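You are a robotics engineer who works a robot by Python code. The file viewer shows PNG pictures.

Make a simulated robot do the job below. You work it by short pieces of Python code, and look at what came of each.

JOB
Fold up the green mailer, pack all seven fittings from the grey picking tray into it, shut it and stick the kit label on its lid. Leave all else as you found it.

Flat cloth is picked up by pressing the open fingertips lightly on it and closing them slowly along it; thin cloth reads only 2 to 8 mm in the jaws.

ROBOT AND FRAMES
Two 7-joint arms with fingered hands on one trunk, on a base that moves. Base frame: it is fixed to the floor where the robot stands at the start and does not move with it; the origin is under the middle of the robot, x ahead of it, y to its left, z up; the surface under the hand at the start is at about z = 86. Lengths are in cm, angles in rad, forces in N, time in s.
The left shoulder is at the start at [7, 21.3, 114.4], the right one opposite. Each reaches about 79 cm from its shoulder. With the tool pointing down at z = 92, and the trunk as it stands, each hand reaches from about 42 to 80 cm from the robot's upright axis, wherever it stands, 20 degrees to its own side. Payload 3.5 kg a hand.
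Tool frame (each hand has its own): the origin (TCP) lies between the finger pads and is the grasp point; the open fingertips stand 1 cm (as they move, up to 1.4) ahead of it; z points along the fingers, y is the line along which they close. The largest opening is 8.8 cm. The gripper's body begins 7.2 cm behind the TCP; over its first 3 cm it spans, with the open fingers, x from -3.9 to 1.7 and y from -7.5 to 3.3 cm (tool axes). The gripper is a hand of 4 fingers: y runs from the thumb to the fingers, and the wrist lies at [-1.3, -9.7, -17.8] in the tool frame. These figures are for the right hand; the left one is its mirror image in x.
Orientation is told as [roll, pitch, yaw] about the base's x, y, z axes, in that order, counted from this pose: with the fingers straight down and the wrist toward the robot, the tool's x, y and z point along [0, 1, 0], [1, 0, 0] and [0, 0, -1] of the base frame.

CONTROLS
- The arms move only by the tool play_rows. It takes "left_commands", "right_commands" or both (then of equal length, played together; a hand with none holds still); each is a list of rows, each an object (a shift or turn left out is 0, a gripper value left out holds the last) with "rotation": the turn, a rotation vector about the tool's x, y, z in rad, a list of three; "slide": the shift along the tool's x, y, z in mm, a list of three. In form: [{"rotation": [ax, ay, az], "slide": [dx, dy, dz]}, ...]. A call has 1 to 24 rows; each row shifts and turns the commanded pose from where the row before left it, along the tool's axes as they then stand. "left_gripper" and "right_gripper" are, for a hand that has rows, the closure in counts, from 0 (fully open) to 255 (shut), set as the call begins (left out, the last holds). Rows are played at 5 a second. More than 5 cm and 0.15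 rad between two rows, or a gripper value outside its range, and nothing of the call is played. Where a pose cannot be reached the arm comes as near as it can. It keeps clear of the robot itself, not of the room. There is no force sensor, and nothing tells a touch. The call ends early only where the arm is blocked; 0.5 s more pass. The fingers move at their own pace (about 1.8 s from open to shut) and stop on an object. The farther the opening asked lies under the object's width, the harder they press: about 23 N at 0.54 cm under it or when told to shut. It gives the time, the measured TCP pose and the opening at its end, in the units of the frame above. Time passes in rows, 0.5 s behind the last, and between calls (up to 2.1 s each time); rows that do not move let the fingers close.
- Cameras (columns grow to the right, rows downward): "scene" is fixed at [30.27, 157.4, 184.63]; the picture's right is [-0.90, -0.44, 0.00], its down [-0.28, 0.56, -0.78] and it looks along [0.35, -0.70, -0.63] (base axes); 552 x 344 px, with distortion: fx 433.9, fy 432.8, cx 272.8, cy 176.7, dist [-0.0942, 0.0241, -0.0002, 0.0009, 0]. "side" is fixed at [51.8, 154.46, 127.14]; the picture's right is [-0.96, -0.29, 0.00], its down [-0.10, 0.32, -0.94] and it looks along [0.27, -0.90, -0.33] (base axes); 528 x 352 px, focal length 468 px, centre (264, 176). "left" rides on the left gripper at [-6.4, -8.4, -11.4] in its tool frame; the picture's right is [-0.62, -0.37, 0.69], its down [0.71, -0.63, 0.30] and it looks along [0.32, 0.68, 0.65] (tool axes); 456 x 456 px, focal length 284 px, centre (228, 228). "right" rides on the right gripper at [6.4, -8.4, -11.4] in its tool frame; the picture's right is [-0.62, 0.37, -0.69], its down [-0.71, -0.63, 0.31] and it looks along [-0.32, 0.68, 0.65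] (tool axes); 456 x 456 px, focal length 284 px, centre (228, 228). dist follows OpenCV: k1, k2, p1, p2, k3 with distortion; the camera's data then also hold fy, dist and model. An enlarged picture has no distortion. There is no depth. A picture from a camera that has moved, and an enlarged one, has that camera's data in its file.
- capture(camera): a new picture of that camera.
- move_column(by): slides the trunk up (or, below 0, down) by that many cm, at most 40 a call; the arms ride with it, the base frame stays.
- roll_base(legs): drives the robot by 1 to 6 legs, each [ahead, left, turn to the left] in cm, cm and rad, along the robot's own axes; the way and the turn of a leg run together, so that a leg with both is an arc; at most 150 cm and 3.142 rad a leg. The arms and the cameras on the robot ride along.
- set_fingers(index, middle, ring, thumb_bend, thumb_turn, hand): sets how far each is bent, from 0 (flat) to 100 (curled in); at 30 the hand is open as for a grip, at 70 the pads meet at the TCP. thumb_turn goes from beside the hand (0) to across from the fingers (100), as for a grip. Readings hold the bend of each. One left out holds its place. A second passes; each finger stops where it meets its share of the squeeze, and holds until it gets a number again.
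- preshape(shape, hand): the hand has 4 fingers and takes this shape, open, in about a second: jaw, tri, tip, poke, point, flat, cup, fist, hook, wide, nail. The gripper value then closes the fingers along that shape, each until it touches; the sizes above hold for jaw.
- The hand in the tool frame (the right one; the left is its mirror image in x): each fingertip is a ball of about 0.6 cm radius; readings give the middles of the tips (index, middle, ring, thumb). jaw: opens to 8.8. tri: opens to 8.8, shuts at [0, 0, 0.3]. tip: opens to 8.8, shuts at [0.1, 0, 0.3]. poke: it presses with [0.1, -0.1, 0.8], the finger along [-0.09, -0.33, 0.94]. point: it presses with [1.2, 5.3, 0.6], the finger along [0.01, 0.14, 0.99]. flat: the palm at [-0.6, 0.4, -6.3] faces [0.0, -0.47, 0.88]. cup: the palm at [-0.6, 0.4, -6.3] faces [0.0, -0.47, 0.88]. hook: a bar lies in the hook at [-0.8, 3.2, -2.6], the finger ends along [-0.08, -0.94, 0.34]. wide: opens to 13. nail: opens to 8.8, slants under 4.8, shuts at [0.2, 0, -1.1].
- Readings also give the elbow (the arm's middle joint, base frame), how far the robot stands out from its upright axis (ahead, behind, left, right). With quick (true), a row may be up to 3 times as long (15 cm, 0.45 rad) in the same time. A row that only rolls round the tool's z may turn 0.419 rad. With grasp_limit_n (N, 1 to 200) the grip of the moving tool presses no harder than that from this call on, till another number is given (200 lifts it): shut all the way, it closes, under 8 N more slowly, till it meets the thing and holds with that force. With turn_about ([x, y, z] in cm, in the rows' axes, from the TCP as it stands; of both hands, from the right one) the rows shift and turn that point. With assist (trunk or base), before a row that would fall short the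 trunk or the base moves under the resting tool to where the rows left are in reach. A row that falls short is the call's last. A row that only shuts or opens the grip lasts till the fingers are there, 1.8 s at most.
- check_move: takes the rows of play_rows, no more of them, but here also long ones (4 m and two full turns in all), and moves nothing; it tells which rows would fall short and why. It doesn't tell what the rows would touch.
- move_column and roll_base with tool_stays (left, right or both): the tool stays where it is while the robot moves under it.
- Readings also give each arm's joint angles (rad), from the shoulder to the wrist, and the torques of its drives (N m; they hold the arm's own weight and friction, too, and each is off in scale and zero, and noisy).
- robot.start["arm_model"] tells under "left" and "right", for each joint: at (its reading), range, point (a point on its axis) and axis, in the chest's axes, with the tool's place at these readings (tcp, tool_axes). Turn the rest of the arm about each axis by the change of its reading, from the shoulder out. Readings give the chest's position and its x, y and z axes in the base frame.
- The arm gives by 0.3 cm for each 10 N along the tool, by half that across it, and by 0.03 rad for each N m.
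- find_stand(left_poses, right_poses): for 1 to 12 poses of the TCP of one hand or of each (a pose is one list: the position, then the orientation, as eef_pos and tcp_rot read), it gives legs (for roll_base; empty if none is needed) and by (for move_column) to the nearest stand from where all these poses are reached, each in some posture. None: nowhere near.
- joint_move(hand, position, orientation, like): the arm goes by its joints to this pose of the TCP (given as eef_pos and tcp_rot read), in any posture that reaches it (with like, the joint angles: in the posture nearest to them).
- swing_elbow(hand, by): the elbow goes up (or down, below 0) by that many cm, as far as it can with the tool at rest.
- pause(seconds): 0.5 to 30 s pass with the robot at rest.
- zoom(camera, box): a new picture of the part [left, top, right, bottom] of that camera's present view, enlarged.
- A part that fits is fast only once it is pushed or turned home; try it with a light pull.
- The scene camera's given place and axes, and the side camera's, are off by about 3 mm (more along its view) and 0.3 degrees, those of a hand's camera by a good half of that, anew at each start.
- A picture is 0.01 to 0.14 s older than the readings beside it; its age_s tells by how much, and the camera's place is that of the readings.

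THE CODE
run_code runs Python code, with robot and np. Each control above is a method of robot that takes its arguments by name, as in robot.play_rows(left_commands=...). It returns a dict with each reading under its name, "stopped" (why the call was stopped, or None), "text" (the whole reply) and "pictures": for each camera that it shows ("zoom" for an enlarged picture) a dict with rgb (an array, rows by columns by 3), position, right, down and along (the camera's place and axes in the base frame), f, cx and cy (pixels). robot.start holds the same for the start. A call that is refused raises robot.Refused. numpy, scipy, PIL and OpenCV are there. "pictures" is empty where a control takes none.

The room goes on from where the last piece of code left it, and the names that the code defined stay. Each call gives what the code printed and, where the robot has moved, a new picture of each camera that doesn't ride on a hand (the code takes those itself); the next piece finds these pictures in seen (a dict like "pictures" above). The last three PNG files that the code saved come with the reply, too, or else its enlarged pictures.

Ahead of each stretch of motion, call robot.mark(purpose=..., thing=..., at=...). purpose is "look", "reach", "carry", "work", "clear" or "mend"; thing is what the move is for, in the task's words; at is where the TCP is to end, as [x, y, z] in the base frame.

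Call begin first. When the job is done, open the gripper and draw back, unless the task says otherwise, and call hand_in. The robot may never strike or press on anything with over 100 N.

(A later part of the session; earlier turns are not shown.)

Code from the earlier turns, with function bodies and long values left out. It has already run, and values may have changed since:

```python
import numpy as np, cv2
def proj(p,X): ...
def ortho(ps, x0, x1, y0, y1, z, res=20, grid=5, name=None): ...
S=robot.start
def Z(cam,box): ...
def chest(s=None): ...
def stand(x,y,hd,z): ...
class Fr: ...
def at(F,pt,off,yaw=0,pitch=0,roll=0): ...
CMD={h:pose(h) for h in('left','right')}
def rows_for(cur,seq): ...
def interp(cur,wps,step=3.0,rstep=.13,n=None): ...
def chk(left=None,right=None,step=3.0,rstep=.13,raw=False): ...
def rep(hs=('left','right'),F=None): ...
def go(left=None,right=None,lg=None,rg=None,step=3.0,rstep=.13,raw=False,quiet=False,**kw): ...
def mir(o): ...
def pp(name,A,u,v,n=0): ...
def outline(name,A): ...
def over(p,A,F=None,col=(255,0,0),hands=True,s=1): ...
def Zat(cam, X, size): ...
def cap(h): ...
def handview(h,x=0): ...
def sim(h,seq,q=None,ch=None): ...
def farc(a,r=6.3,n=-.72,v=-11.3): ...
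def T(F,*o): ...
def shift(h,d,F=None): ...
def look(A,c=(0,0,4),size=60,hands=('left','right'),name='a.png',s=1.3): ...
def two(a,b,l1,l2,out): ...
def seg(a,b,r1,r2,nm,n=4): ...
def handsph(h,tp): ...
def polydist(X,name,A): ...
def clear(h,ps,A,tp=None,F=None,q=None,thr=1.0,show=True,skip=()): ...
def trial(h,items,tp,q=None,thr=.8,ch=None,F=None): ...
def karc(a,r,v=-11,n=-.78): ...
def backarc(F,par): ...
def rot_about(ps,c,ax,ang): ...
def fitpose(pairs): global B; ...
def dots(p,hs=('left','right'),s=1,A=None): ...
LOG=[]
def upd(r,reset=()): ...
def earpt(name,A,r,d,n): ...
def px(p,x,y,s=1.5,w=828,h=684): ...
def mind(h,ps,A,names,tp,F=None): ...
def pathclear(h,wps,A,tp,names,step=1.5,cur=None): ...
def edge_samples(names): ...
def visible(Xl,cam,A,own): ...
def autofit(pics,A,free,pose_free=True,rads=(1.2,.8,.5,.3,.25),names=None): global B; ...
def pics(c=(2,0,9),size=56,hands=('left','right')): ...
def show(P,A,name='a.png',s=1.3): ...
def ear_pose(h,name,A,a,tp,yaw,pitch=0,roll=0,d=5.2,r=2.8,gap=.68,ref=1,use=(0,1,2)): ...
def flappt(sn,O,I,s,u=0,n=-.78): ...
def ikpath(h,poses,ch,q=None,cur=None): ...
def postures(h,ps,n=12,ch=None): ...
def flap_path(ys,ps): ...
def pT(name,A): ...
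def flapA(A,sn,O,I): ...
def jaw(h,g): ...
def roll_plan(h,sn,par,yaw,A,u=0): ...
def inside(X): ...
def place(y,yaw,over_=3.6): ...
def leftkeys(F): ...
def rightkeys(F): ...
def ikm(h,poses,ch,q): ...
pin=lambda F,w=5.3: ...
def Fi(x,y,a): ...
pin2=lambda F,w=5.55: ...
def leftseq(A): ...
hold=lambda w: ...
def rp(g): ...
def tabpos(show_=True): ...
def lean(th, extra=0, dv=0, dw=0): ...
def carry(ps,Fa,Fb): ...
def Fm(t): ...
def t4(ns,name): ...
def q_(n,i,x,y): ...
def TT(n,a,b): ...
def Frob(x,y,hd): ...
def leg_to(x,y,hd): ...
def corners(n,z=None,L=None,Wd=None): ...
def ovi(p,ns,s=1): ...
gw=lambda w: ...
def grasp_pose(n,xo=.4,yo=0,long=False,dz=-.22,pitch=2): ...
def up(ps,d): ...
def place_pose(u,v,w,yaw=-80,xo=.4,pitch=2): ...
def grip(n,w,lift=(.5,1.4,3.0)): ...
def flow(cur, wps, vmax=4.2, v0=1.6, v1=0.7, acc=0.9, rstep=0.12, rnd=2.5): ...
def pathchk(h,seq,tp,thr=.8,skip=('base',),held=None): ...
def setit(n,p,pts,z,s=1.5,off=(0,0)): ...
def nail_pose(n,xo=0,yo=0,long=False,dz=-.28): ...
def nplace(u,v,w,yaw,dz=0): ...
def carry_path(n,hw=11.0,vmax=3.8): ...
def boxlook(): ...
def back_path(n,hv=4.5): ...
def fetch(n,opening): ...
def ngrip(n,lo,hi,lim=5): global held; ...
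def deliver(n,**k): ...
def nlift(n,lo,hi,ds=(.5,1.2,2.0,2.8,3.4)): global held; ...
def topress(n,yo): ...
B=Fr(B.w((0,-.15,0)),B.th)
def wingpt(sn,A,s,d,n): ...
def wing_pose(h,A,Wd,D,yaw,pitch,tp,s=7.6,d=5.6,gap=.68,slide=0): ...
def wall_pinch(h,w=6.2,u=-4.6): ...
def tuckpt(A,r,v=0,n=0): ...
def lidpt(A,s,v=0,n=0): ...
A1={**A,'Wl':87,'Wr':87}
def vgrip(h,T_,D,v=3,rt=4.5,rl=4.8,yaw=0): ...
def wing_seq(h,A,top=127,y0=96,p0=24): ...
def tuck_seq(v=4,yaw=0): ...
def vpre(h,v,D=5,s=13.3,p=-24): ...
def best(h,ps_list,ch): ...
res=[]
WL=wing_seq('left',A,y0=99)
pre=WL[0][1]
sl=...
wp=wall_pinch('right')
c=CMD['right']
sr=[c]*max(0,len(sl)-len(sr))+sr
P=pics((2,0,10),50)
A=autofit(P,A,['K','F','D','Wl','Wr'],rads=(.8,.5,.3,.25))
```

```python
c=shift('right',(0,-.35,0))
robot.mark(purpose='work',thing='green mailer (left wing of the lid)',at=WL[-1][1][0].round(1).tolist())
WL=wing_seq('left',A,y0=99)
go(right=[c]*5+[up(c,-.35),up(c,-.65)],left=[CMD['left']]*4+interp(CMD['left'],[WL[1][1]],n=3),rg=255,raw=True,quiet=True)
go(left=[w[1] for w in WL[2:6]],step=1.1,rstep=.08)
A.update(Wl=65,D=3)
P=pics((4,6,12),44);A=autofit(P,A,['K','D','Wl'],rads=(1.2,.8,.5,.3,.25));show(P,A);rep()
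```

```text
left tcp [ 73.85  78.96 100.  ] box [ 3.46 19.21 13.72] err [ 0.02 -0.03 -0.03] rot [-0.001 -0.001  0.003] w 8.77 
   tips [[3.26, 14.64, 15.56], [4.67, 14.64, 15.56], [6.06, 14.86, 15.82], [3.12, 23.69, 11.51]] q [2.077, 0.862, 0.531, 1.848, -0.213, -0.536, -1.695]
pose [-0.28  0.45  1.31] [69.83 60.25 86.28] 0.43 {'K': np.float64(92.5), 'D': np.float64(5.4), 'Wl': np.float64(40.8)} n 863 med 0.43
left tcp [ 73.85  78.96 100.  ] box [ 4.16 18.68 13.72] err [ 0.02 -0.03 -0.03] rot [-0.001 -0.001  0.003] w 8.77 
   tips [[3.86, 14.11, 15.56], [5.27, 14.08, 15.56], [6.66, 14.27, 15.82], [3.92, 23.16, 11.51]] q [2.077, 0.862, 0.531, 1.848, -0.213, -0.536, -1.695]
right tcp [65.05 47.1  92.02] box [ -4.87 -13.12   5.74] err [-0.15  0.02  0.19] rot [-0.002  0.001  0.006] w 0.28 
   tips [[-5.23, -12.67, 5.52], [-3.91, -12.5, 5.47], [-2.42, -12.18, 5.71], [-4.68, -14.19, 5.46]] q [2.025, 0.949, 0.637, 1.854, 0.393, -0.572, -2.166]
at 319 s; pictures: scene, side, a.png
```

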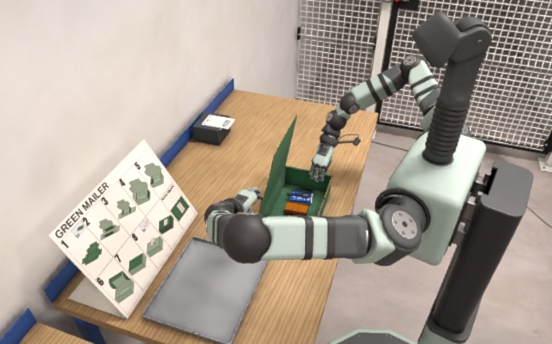

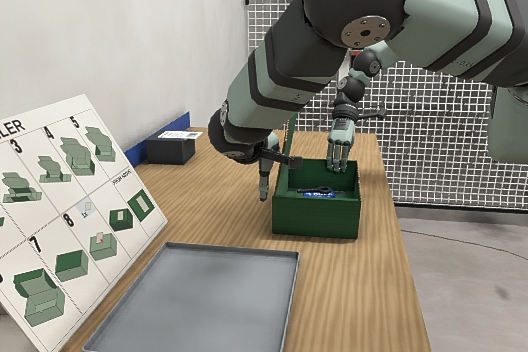

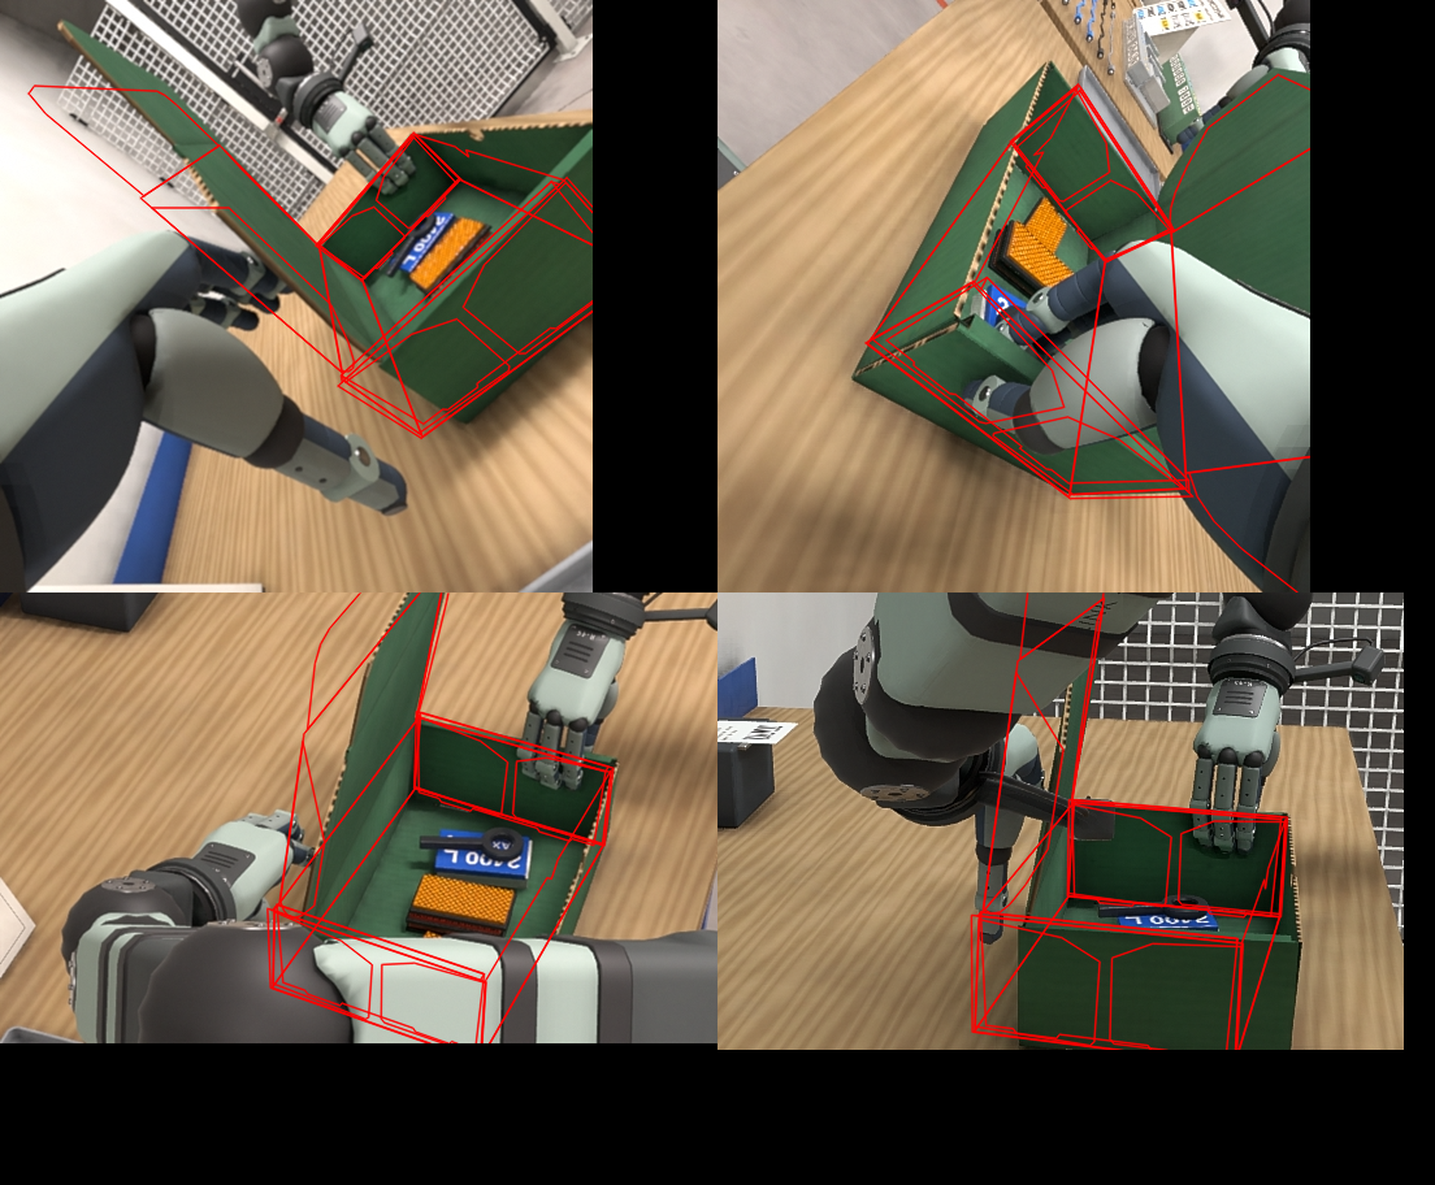

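```python
import inspect
B=Fi(68.2,59.5,7.5);A.update(K=89,D=8,Wl=15,Wr=-12.5)
P=pics((0,0,10),55)
A=autofit(P,A,['K','D','Wl'],rads=(1.5,1.2,.8,.5,.3,.25))
show(P,A)
rep()
```

```text
pose [ 0.2  -0.09  0.08] [68.41 59.43 86.28] 7.58 {'K': np.float64(93.0), 'D': np.float64(6.2), 'Wl': np.float64(5.9)} n 1649 med 0.42
left tcp [ 73.85  78.96 100.  ] box [ 7.97 18.64 13.72] err [ 0.02 -0.03 -0.03] rot [-0.001 -0.001  0.003] w 8.77 
   tips [[7.1, 14.14, 15.56], [8.49, 13.94, 15.56], [9.9, 13.95, 15.82], [8.29, 23.12, 11.51]] q [2.077, 0.862, 0.531, 1.848, -0.213, -0.536, -1.695]
right tcp [65.05 47.1  92.02] box [ -4.96 -11.78   5.74] err [-0.15  0.03  0.19] rot [-0.002  0.001  0.006] w 0.28 
   tips [[-5.25, -11.29, 5.52], [-3.92, -11.29, 5.47], [-2.41, -11.16, 5.71], [-4.9, -12.87, 5.46]] q [2.025, 0.949, 0.637, 1.854, 0.393, -0.572, -2.166]
at 319 s; pictures: a.png
```

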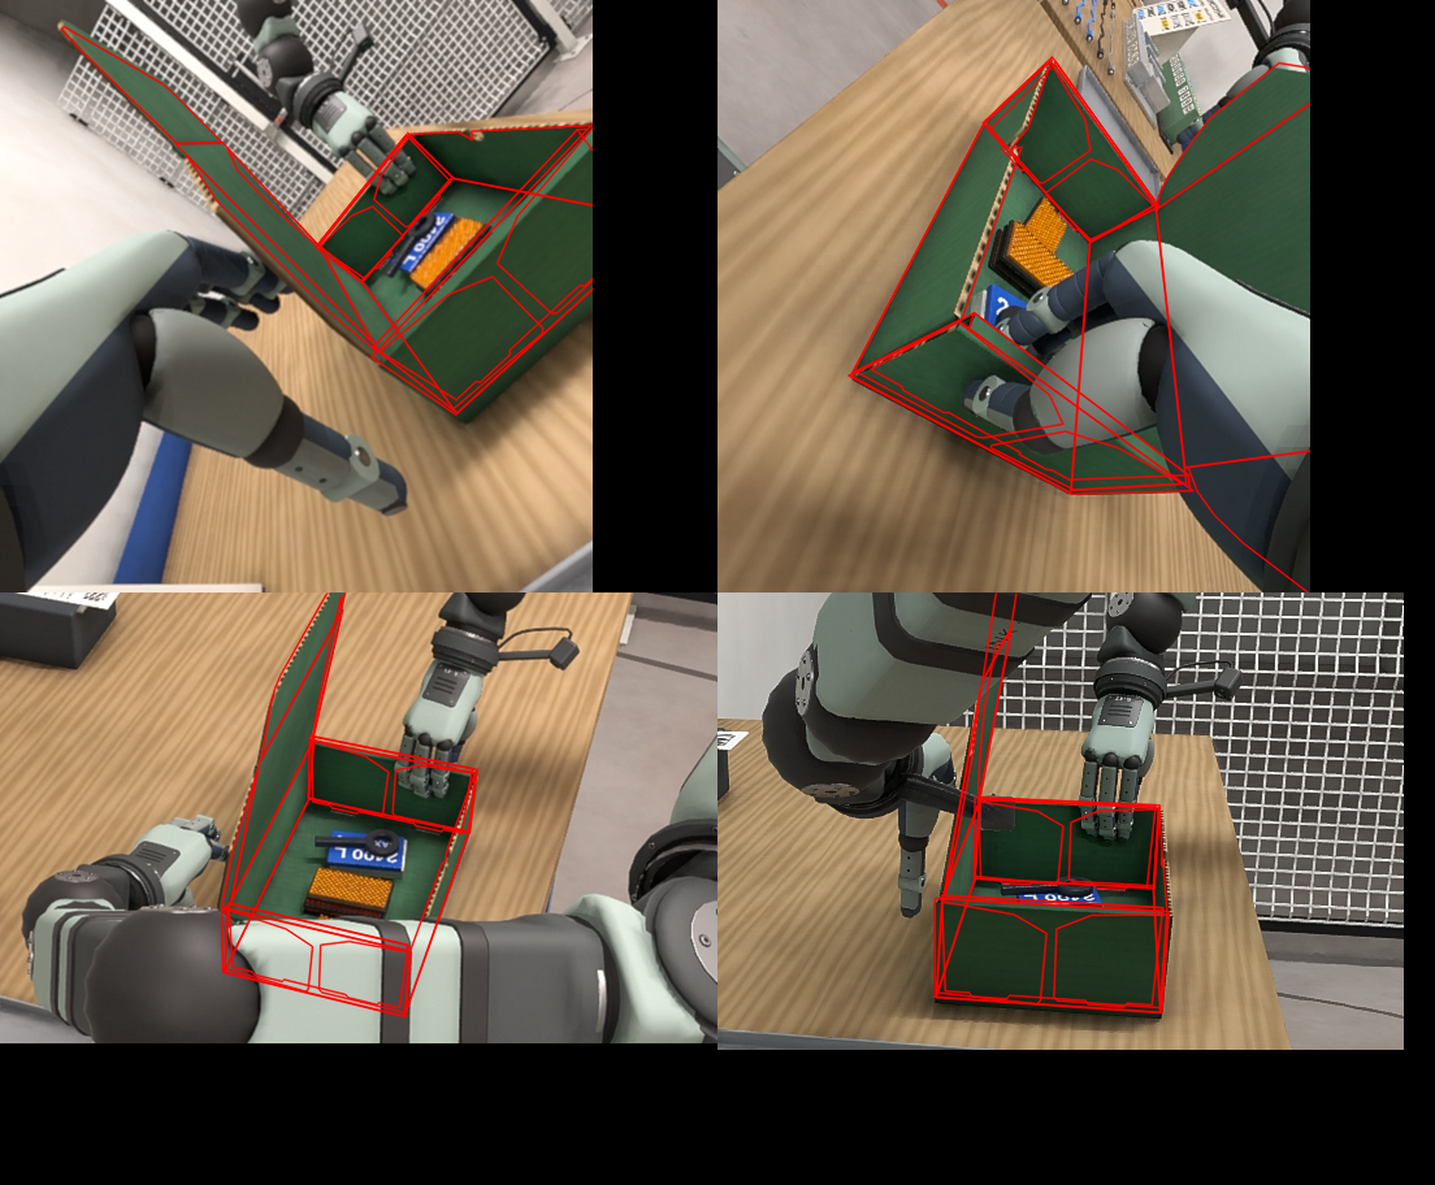

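```python
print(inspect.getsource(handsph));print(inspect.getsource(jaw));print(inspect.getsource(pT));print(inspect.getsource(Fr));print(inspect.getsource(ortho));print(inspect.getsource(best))
for g in (255,200,150,100):print(g,np.round(jaw('right',g),2).tolist())
for yaw in (0,20,45,65,85):
  for p in (-10,0,10):
    tp=jaw('right',255);ps=at(B,(-5.3,-2.5,.6),tp[1],yaw,p)
    trial('right',[((yaw,p),ps,A)],tp)
```

```text
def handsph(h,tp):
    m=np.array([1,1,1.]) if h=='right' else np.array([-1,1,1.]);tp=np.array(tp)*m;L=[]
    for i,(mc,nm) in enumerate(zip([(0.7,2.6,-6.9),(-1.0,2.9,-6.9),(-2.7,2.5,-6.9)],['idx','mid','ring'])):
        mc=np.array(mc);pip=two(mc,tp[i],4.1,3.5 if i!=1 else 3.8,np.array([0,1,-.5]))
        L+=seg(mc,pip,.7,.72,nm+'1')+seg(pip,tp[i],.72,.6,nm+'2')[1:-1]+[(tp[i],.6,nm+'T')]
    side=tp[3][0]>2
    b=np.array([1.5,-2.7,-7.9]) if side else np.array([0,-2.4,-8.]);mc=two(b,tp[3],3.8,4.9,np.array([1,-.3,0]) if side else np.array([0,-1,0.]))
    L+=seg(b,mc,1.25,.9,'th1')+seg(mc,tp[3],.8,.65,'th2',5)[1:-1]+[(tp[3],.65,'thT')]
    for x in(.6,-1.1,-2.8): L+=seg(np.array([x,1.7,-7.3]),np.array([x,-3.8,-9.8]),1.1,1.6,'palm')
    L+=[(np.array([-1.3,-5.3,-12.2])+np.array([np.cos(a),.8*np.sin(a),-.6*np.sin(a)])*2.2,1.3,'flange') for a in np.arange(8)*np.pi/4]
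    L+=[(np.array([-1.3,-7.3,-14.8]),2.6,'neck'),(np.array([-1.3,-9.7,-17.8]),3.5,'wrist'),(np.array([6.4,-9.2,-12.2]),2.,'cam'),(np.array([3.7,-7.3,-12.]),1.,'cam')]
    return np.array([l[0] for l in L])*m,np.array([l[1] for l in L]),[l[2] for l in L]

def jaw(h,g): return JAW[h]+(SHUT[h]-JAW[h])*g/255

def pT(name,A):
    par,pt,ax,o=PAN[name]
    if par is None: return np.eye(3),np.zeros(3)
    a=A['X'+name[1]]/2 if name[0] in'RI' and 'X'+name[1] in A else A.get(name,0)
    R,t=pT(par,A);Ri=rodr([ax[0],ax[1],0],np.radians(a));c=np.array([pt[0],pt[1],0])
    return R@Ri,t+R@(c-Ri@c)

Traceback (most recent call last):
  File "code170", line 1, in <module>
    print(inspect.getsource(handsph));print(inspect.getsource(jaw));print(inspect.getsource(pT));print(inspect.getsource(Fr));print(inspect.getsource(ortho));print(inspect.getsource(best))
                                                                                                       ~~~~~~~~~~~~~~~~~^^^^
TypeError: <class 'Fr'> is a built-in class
at 319 s; pictures: none, as the robot has not moved
```

```python
for g in (255,200,150,100):print(g,np.round(jaw('right',g),2).tolist())
for yaw in (0,20,45,65,85):
  for p in (-10,0,10):
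    tp=jaw('right',255);ps=at(B,(-5.3,-2.5,.6),tp[1],yaw,p)
    trial('right',[((yaw,p),ps,A)],tp)
p=Zat('scene',B.w((0,0,1)),26)
import cv2
from PIL import Image
im=p['rgb'].copy()
for u in range(-8,9,2):
  for v in range(-12,13,2):
    q=proj(p,B.w(np.array([[u,v,0.]])))[0];cv2.circle(im,(int(q[0]),int(q[1])),2,(255,255,0) if (u and v) else (255,0,0),-1)
Image.fromarray(im).resize((im.shape[1]*2,im.shape[0]*2)).save('a.png')
```

```text
(ps, x0, x1, y0, y1, z, res=20, grid=5, name=None)
255 [[0.5, 0.6, 0.3], [-0.9, 0.6, 0.3], [-2.3, 0.6, 0.0], [0.0, -0.7, 0.3]]
200 [[0.51, 1.51, 0.28], [-0.9, 1.56, 0.3], [-2.3, 1.55, 0.01], [-0.01, -1.64, 0.24]]
150 [[0.51, 2.34, 0.27], [-0.9, 2.42, 0.3], [-2.31, 2.41, 0.02], [-0.02, -2.49, 0.19]]
100 [[0.52, 3.17, 0.26], [-0.9, 3.29, 0.29], [-2.31, 3.27, 0.02], [-0.04, -3.34, 0.14]]
(0, -10) ik 0.0/0.29 ['base:idxT -0.0', 'F:th1 -0.4', 'table:idxT 0.3']
(0, 0) ik 0.0/0.20 ['base:thT -0.1', 'F:th1 -1.1', 'table:thT 0.2']
(0, 10) ik 0.0/0.15 ['base:thT -0.3', 'F:th2 -0.5', 'table:thT -0.0']
(20, -10) ik 0.0/0.30 ['base:idxT -0.0', 'F:th1 -0.6', 'table:idxT 0.3']
(20, 0) ik 0.0/0.22 ['base:thT -0.1', 'F:th1 -1.0', 'table:thT 0.2']
(20, 10) ik 0.0/0.18 ['base:thT -0.3', 'F:th2 -0.6', 'table:thT -0.0']
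(45, -10) ik 0.0/0.37 ['base:idxT -0.0', 'F:th1 -0.3', 'table:idxT 0.3']
(45, 0) ik 0.0/0.32 ['base:thT -0.1', 'F:th1 -1.0', 'table:thT 0.2']
(45, 10) ik 0.0/0.32 ['base:thT -0.3', 'F:th2 -0.8', 'table:thT -0.0']
(65, -10) ik 0.0/0.45 ['base:idxT -0.0', 'F:th1 0.2', 'table:idxT 0.3']
(65, 0) ik 0.0/0.44 ['base:thT -0.1', 'F:th1 -0.3', 'table:thT 0.2']
(65, 10) ik 0.0/0.47 ['base:thT -0.3', 'F:th1 -0.8', 'table:thT -0.0']
(85, -10) ik 0.0/0.54 ['base:idxT -0.0', 'F:palm 0.6', 'table:idxT 0.3']
(85, 0) ik 0.0/0.58 ['base:thT -0.1', 'F:palm 0.4', 'table:thT 0.2']
(85, 10) ik 0.0/0.65 ['base:thT -0.3', 'F:palm 0.3', 'table:thT -0.0']
at 319 s; pictures: a.png
```

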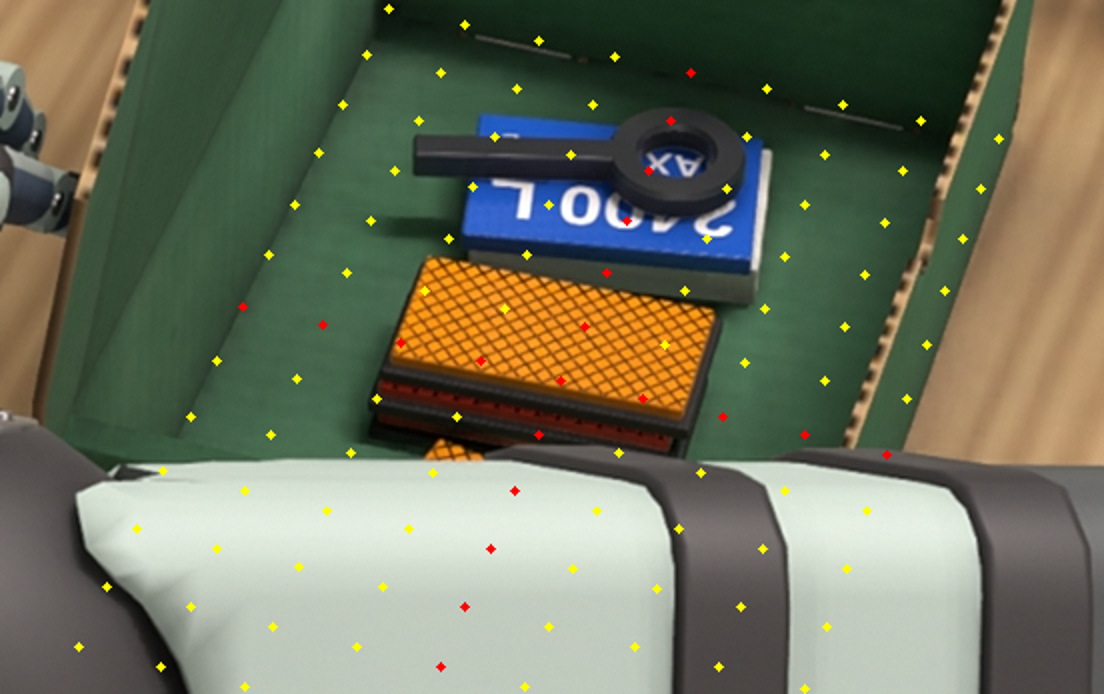

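```python
seenk=set()
for r in LOG:
    for h in ('left','right'):
        k=h+'_fingertips'
        if k in r:
            t=np.array(r[k]);key=(h,)+tuple((t/1.5).round().astype(int).ravel())
            if key not in seenk and (np.abs(t[:,2]).max()>1.0):
                seenk.add(key);print(h,r.get('time'),t.round(1).tolist(),[ (kk,r[kk]) for kk in r if kk.startswith(h) and ('bend' in kk or 'shape' in kk)])
print([k for k in S])
```

```text
right None [[0.5, 8.1, -2.1], [-0.9, 8.9, -1.6], [-2.8, 8.3, -2.1], [3.5, 4.8, -3.9]] [('right_shape', 'flat'), ('right_bend', [0.0, 0.0, 0.0, 32.0, 0.0])]
right None [[0.6, 8.5, -2.6], [-0.9, 8.9, -1.6], [-2.8, 8.3, -2.1], [3.3, 4.8, -4.1]] [('right_shape', 'flat'), ('right_bend', [0.0, 0.0, 0.0, 70.0, 0.0])]
right None [[1.0, 8.2, -2.1], [-0.9, 8.9, -1.6], [-2.8, 8.3, -2.1], [3.5, 4.7, -3.9]] [('right_shape', 'flat'), ('right_bend', [0.0, 0.0, 0.0, 32.0, 0.0])]
right None [[0.9, 8.1, -2.1], [-0.9, 8.9, -1.6], [-2.7, 8.1, -2.0], [3.4, 4.8, -3.9]] [('right_shape', 'flat'), ('right_bend', [0.0, 0.0, 0.0, 70.0, 0.0])]
right None [[0.7, 8.4, -2.4], [-0.9, 8.9, -1.6], [-2.8, 8.2, -2.0], [3.5, 4.7, -3.9]] [('right_shape', 'flat'), ('right_bend', [0.0, 0.0, 1.0, 70.0, 0.0])]
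right None [[1.2, 8.3, -2.4], [-0.9, 8.9, -1.6], [-2.8, 8.2, -2.0], [3.5, 4.7, -3.9]] [('right_shape', 'flat'), ('right_bend', [0.0, 0.0, 1.0, 70.0, 0.0])]
left None [[-0.8, 7.8, -1.7], [1.0, 8.6, -1.3], [2.7, 7.9, -1.7], [-4.2, 4.3, -3.7]] [('left_shape', 'flat'), ('left_bend', [2.0, 3.0, 3.0, 33.0, 17.0])]
left None [[-0.9, 7.9, -1.9], [0.8, 9.0, -1.6], [2.7, 8.2, -2.0], [-3.4, 4.7, -4.0]] [('left_shape', 'flat'), ('left_bend', [0.0, 0.0, 0.0, 70.0, 0.0])]
left None [[0.0, 4.8, 0.1], [0.7, -0.3, -3.5], [2.2, -0.6, -4.2], [0.0, -4.9, 0.1]] [('left_shape', 'nail'), ('left_bend', [32.0, 90.0, 92.0, 34.0, 98.0])]
left None [[-0.0, 3.1, -1.1], [0.7, -0.3, -3.9], [2.2, -0.6, -4.6], [0.0, -3.1, -1.1]] [('left_shape', 'nail'), ('left_bend', [54.0, 93.0, 95.0, 38.0, 100.0])]
left None [[-0.1, 2.3, -1.0], [0.7, -0.3, -4.7], [2.1, -0.6, -5.3], [-0.1, -2.5, -1.1]] [('left_shape', 'nail'), ('left_bend', [64.0, 99.0, 100.0, 42.0, 100.0])]
left None [[-0.1, 2.2, -1.1], [0.6, -0.3, -4.0], [2.0, -0.6, -4.6], [-0.1, -2.6, -1.1]] [('left_shape', 'nail'), ('left_bend', [65.0, 93.0, 95.0, 38.0, 100.0])]
left None [[-0.1, 1.9, -0.9], [0.7, -0.4, -4.0], [2.1, -0.6, -4.8], [-0.1, -2.1, -1.1]] [('left_shape', 'nail'), ('left_bend', [68.0, 93.0, 95.0, 45.0, 100.0])]
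left None [[-0.1, 1.8, -1.1], [0.8, -0.2, -4.0], [2.1, -0.6, -4.6], [-0.1, -1.9, -1.0]] [('left_shape', 'nail'), ('left_bend', [71.0, 93.0, 95.0, 48.0, 100.0])]
left None [[0.0, 3.1, -1.0], [0.8, -0.2, -4.0], [2.1, -0.6, -4.6], [0.0, -3.2, -1.0]] [('left_shape', 'nail'), ('left_bend', [54.0, 93.0, 95.0, 38.0, 100.0])]
left None [[-0.3, 2.2, -1.1], [0.8, -0.2, -4.8], [2.1, -0.5, -5.3], [-0.1, -2.5, -1.1]] [('left_shape', 'nail'), ('left_bend', [65.0, 100.0, 100.0, 42.0, 100.0])]
left None [[-0.2, 2.1, -1.2], [0.7, -0.2, -5.0], [2.2, -0.4, -5.6], [-0.2, -2.3, -1.2]] [('left_shape', 'nail'), ('left_bend', [68.0, 100.0, 100.0, 46.0, 100.0])]
left None [[-0.3, 2.2, -1.2], [0.7, -0.1, -4.9], [2.1, -0.4, -5.6], [-0.2, -2.2, -1.2]] [('left_shape', 'nail'), ('left_bend', [67.0, 100.0, 100.0, 46.0, 100.0])]
left None [[-0.6, 4.9, 0.3], [0.8, 4.5, 0.4], [2.0, -0.6, -4.5], [-0.1, -4.9, 0.1]] [('left_shape', 'tri'), ('left_bend', [31.0, 35.0, 95.0, 35.0, 98.0])]
left None [[-0.8, 1.6, 0.2], [0.8, 1.5, 0.3], [2.0, -0.6, -4.5], [0.0, -1.6, 0.4]] [('left_shape', 'tri'), ('left_bend', [61.0, 62.0, 95.0, 61.0, 100.0])]
left None [[-0.8, 0.6, 0.4], [0.7, 0.8, 0.2], [2.0, -0.6, -4.5], [0.0, -1.2, 0.3]] [('left_shape', 'tri'), ('left_bend', [69.0, 68.0, 95.0, 66.0, 100.0])]
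left None [[-0.6, 0.5, 0.2], [0.8, -0.6, -0.3], [2.1, -0.4, -5.5], [-0.0, 0.4, -0.2]] [('left_shape', 'tri'), ('left_bend', [70.0, 75.0, 100.0, 76.0, 100.0])]
left None [[-0.2, 4.5, 0.4], [0.7, -0.4, -3.9], [2.0, -0.5, -4.8], [-0.1, -4.7, 0.2]] [('left_shape', 'nail'), ('left_bend', [33.0, 93.0, 96.0, 20.0, 100.0])]
left None [[-0.4, 0.6, -1.0], [0.8, -0.2, -5.0], [2.1, -0.5, -5.4], [-0.1, -1.0, -1.2]] [('left_shape', 'nail'), ('left_bend', [75.0, 100.0, 100.0, 50.0, 100.0])]
['stopped', 'text', 'clock', 'left_eef_pos', 'left_tcp_rot', 'left_grip_width', 'left_shape', 'left_bend', 'left_fingertips', 'left_joint angles', 'left_joint torques', 'left_elbow', 'right_eef_pos', 'right_tcp_rot', 'right_grip_width', 'right_shape', 'right_bend', 'right_fingertips', 'right_joint angles', 'right_joint torques', 'right_elbow', "left joints allow a turn about the tool's z of", 'trunk travel left (down, up)', 'robot x, y, heading', 'stands out', 'chest position', 'chest axes', 'pictures']
at 319 s; pictures: none, as the robot has not moved
```

```python
p=Z('right',[130,110,310,290]) if True else None
im=p['rgb'].copy()
for u in range(-8,9,2):
  for v in range(0,13,2):
    q=proj(p,B.w(np.array([[u,v,0.7]])))[0];cv2.circle(im,(int(q[0]),int(q[1])),2,(255,255,0) if (u and v!=6) else (255,0,0),-1)
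Image.fromarray(im).resize((im.shape[1]*2,im.shape[0]*2)).save('a.png');print(im.shape)
tp=jaw('right',255)
for roll in (-7,7):
    ps=at(B,(-5.5,4.2,.6),tp[1],86,0,roll);print(roll,B.l(ps[0]+tp@ps[1].T).round(2).tolist());trial('right',[(roll,ps,A)],tp)
```

```text
(456, 456, 3)
-7 [[-6.89, 4.3, 0.43], [-5.5, 4.2, 0.6], [-4.15, 4.11, 1.07], [-6.48, 2.97, 0.49]]
-7 ik 0.0/0.45 ['base:idxT -0.2', 'F:palm -0.7', 'table:idxT 0.1']
7 [[-6.89, 4.3, 0.77], [-5.5, 4.2, 0.6], [-4.08, 4.1, 0.73], [-6.48, 2.97, 0.71]]
7 ik 0.0/0.63 ['base:midT -0.0', 'F:idxT 0.7', 'table:midT 0.3']
at 319 s; pictures: a.png
```

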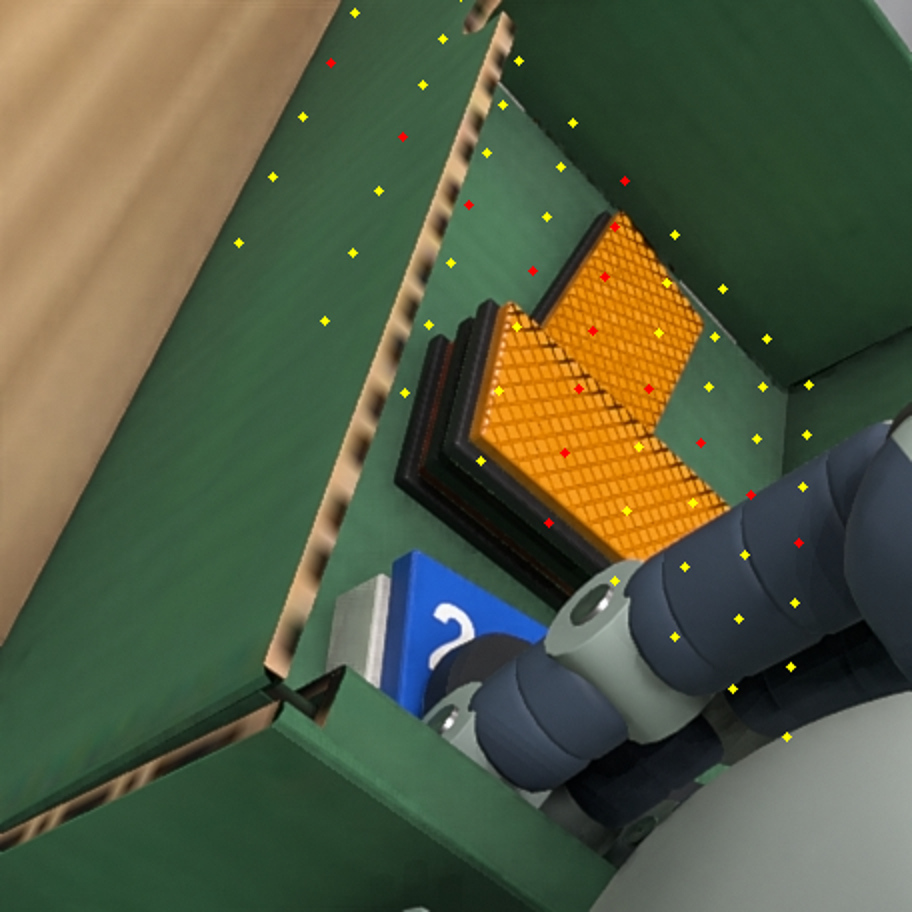

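```python
A0={**A,'K':90.5,'D':1,'Wl':2}
def wing_seq2(h,A,top=127,y0=99,p0=24,s=7.2):
    tp=jaw(h,0);w0=A['W'+h[0]];o=[]
    for Wd,D,y,p,gap,d in [(w0,A['D'],y0,p0,1.8,5.7),(w0,A['D'],y0,p0,.68,5.7),(12,8,y0,p0,.68,5.7),(27,12,y0-2,p0,.68,5.6),(45,11,92,p0,.68,5.5),(65,7,87,25,.68,5.45),(85,3,81,26,.68,5.4),(105,0,76,26,.68,5.4),(top,-2,70,26,.68,5.4)]:
        ps,A2=wing_pose(h,A,Wd,D,y,p,tp,s=s,d=d,gap=gap);o.append(('W%d'%Wd,ps,A2))
    return o
WL=wing_seq2('left',A0)
trial('left',WL,jaw('left',0))
for l,ps,_ in WL: print(l,B.l(ps[0]+jaw('left',0)@ps[1].T).round(1).tolist())
tp=jaw('right',255);PR=at(B,(-4.4,5.2,.6),tp[1],86,0,7)
trial('right',[('press',PR,{**A0,'D':15,'K':93})],tp,thr=2)
print(B.l(PR[0]))
r1=up(CMD['right'],5.2)
seq=flow(r1,[up(at(B,(-4.4,-8.5,.6),tp[1],86,0,7),10),up(PR,5.5),up(PR,.3)])
pathchk('right',seq,tp)
```

```text
W2 ik 0.0/0.87 []
W2 ik 0.0/0.82 ['Wl:idxT -0.1']
W12 ik 0.0/0.73 ['Wl:idxT -0.1']
W27 ik 0.0/0.62 ['Wl:idxT -0.1']
W45 ik 0.0/0.49 ['Wl:idxT -0.1']
W65 ik 0.0/0.39 ['Wl:idxT -0.1']
W85 ik 0.0/0.30 ['Wl:idxT -0.1']
W105 ik 0.0/0.25 ['Wl:midT -0.1']
W127 ik 0.0/0.20 ['Wl:ringT -0.1']
W2 [[9.5, 17.5, 15.0], [10.9, 17.2, 15.1], [12.3, 17.1, 15.3], [11.4, 26.4, 11.1]]
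W2 [[8.4, 17.5, 15.0], [9.7, 17.2, 15.0], [11.2, 17.1, 15.3], [10.3, 26.3, 11.1]]
W12 [[6.6, 17.5, 14.8], [7.9, 17.2, 14.9], [9.3, 17.1, 15.1], [8.5, 26.3, 10.9]]
W27 [[4.7, 17.0, 14.4], [6.0, 16.8, 14.4], [7.4, 16.7, 14.7], [6.3, 26.0, 10.5]]
W45 [[3.4, 16.1, 14.2], [4.7, 16.0, 14.2], [6.1, 16.0, 14.5], [4.2, 25.2, 10.3]]
W65 [[2.6, 14.7, 14.3], [3.9, 14.7, 14.4], [5.4, 14.8, 14.6], [2.6, 23.7, 10.3]]
W85 [[2.4, 12.9, 14.7], [3.7, 13.0, 14.7], [5.1, 13.4, 15.0], [1.5, 21.8, 10.4]]
W105 [[2.7, 11.1, 15.0], [4.0, 11.4, 15.0], [5.3, 11.8, 15.3], [1.0, 19.9, 10.7]]
W127 [[3.1, 9.7, 15.1], [4.4, 10.1, 15.2], [5.7, 10.6, 15.4], [0.5, 18.2, 10.9]]
press ik 0.0/0.67 ['base:midT -0.0', 'F:idxT 1.8', 'table:midT 0.3']
[-5.29649766  4.66122408  1.00744625]
10 rows, ik 0.59 {'table:midT': 0.6}
at 319 s; pictures: none, as the robot has not moved
```

```python
robot.mark(purpose='mend',thing='green mailer',at=PR[0].round(1).tolist())
l0=WL[0][1];lm=(CMD['left'][0]+B.R@np.array([2.2,1.0,0]),CMD['left'][1])
go(left=[lm],right=[CMD['right'],r1],rg=195,step=2.6,quiet=True)
seq=flow(CMD['right'],[up(at(B,(-4.4,-8.0,.6),tp[1],86,0,7),10.2),up(PR,5.5),up(PR,.4)],v0=2.5)
ls=interp(CMD['left'],[l0],n=len(seq)) if False else None
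go(left=interp(CMD['left'],[l0],3,.13,len(seq)),right=seq,rg=255,raw=True)
P=pics((0,0,10),55)
A=autofit(P,A0,['K','D','Wl'],rads=(1.0,.8,.5,.3,.25));show(P,A)
```

```text
left tcp [75.88 82.55 99.43] box [10.45 21.93 13.15] err [-0.23 -0.04 -0.11] rot [ 0.001 -0.002 -0.002] w 8.77 
   tips [[9.2, 17.49, 14.9], [10.58, 17.17, 14.9], [11.98, 17.06, 15.16], [11.15, 26.4, 11.03]] q [2.04, 0.845, 0.51, 1.669, -0.244, -0.752, -1.724]
right tcp [62.46 63.6  87.92] box [-5.35  4.92  1.64] err [-0.05  0.25  0.23] rot [ 0.004 -0.003  0.001] w 0.04 
   tips [[-5.87, 4.85, 1.47], [-4.88, 5.47, 1.12], [-3.12, 4.97, 1.39], [-5.1, 5.22, 1.69]] q [1.775, 0.497, 0.836, 1.862, 0.347, -0.354, -1.88]
pose [-0.17  0.93  0.1 ] [68.12 60.33 86.28] 7.68 {'K': np.float64(92.8), 'D': np.float64(-0.3), 'Wl': np.float64(2.8)} n 1256 med 0.38
at 323 s; pictures: scene, side, a.png
```

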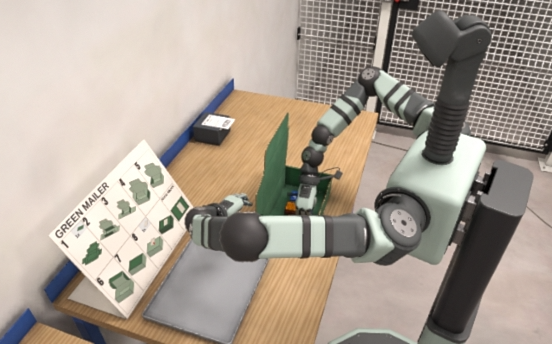

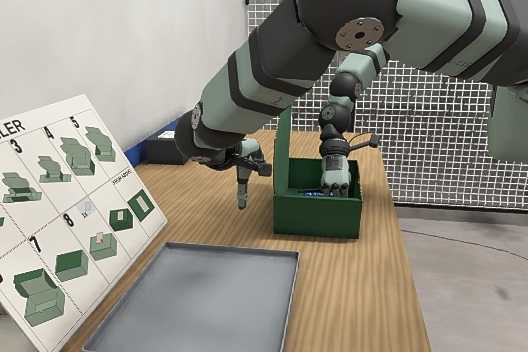

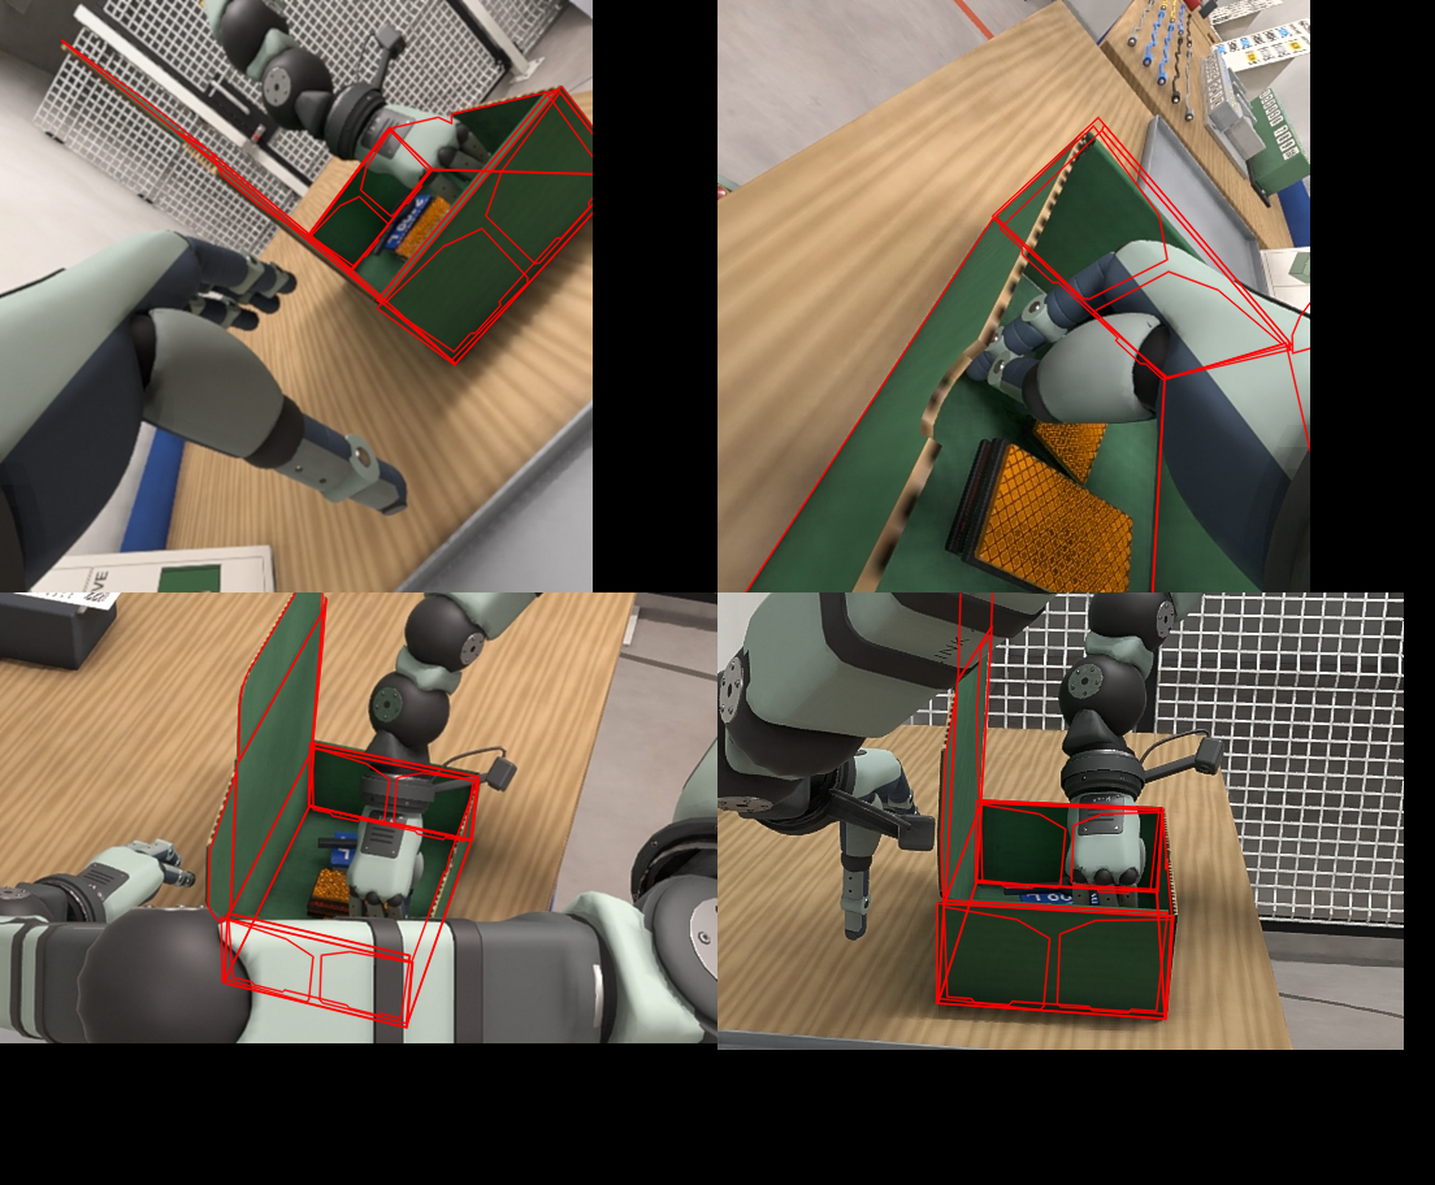

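```python
A=autofit(P,A,['K','D','Wl','F','Wr'],rads=(1.0,.8,.5,.3,.25));show(P,A,s=1.5)
```

```text
pose [ 0.01  0.01 -0.03] [68.13 60.34 86.28] 7.64 {'K': np.float64(93.0), 'D': np.float64(-0.5), 'Wl': np.float64(2.7), 'F': np.float64(89.6), 'Wr': np.float64(-13.6)} n 1264 med 0.38
at 323 s; pictures: a.png
```

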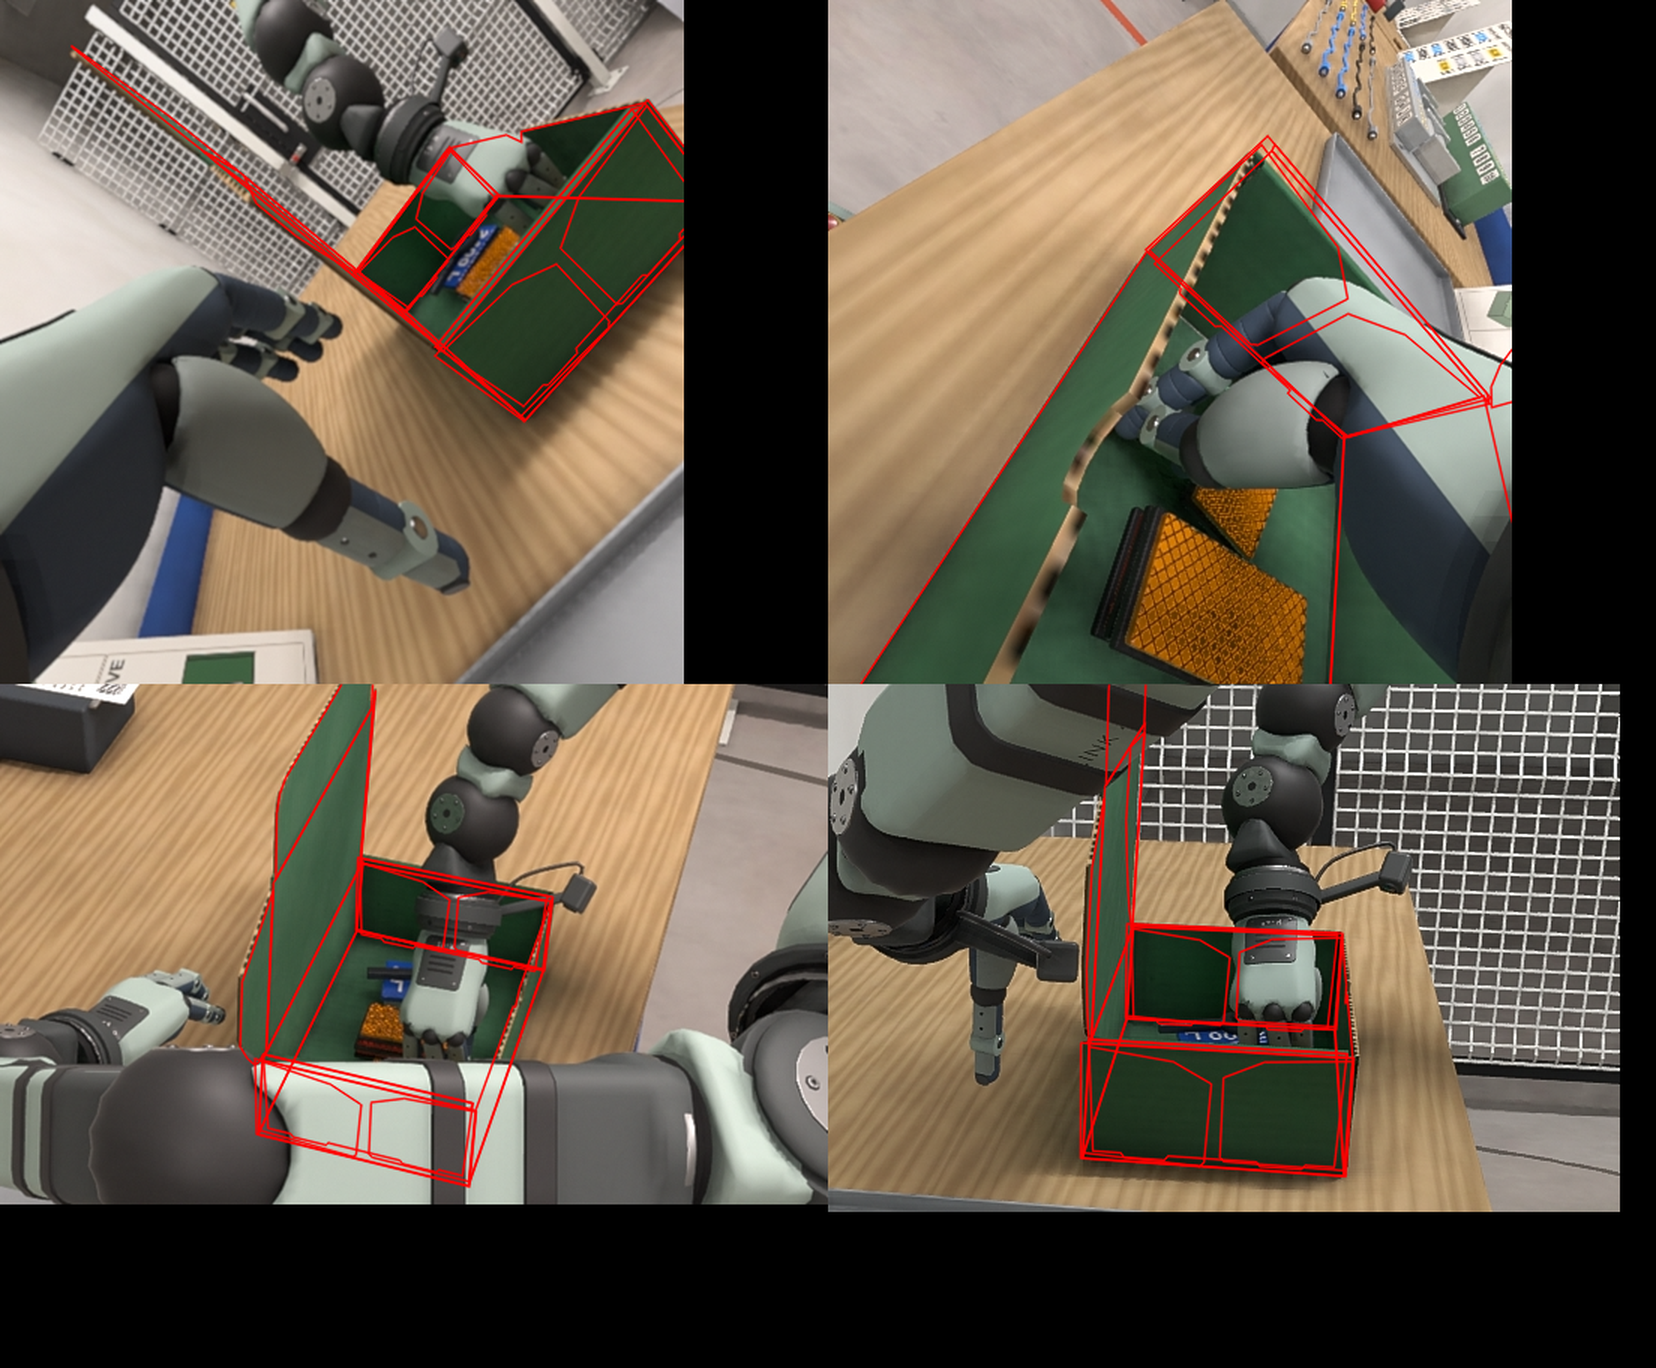

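```python
WL=wing_seq2('left',A)
robot.mark(purpose='work',thing='green mailer: left lid wing',at=WL[-1][1][0].round(1).tolist())
go(left=[WL[1][1]],right=[shift('right',(0,0,-1.3))],step=.6)
print(S['right_joint torques'],S['right_bend'])
```

```text
left tcp [74.08 83.22 99.55] box [ 8.94 21.89 13.27] err [-0.07 -0.05  0.05] rot [ 0.001 -0.002 -0.001] w 8.78 
   tips [[7.72, 17.42, 15.19], [9.07, 17.13, 15.02], [10.47, 17.02, 15.28], [9.64, 26.36, 11.15]] q [2.084, 0.904, 0.497, 1.752, -0.183, -0.728, -1.778]
right tcp [62.55 63.69 87.32] box [-5.08  4.07  1.04] err [0.05 0.33 0.93] rot [ 0.008 -0.015  0.004] w 0.04 
   tips [[-5.59, 3.94, 0.89], [-4.45, 4.36, 0.77], [-2.85, 4.13, 0.81], [-4.94, 4.41, 1.04]] q [1.756, 0.487, 0.831, 1.841, 0.33, -0.353, -1.897]
[7.81, 1.43, -0.3, 0.73, 1.25, 0.63, 0.09] [72.0, 71.0, 71.0, 70.0, 100.0]
at 324 s; pictures: scene, side
```

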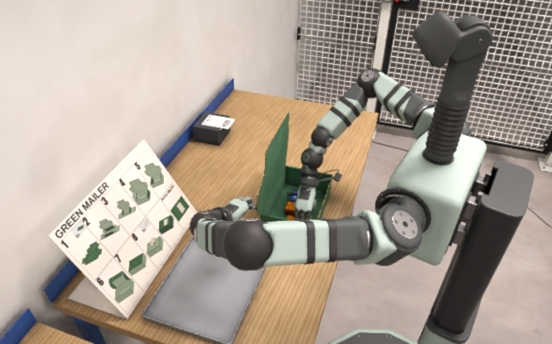

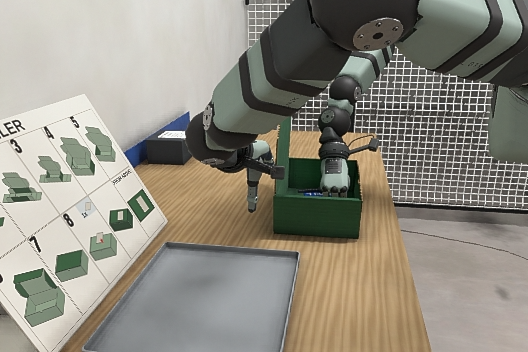

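```python
go(left=[w[1] for w in WL[2:6]],step=1.0)
P=pics((0,0,10),55)
A=autofit(P,{**A,'D':8,'Wl':60},['K','D','Wl'],rads=(1.2,.8,.5,.3,.25));show(P,A);rep()
```

```text
left tcp [67.56 79.98 98.32] box [ 2.05 19.54 12.04] err [-0.09  0.31 -0.17] rot [-0.002  0.003 -0.001] w 8.56 
   tips [[1.69, 15.01, 14.08], [3.17, 14.95, 13.88], [4.56, 15.14, 14.13], [1.8, 24.02, 9.83]] q [2.162, 1.023, 0.407, 2.161, -0.164, -0.258, -1.805]
pose [ 0.02 -0.01  0.19] [68.15 60.33 86.28] 7.84 {'K': np.float64(92.1), 'D': np.float64(8.7), 'Wl': np.float64(60.7)} n 1206 med 0.37
left tcp [67.56 79.98 98.32] box [ 2.09 19.54 12.04] err [-0.09  0.31 -0.17] rot [-0.002  0.003 -0.001] w 8.56 
   tips [[1.72, 15.01, 14.08], [3.2, 14.95, 13.88], [4.59, 15.13, 14.13], [1.85, 24.02, 9.83]] q [2.162, 1.023, 0.407, 2.161, -0.164, -0.258, -1.805]
right tcp [62.58 63.66 87.33] box [-5.06  4.06  1.05] err [0.08 0.3  0.94] rot [ 0.006 -0.015  0.002] w 0.04 
   tips [[-5.57, 3.93, 0.9], [-4.43, 4.34, 0.77], [-2.84, 4.11, 0.82], [-4.92, 4.4, 1.05]] q [1.758, 0.489, 0.829, 1.843, 0.33, -0.351, -1.897]
at 326 s; pictures: scene, side, a.png
```

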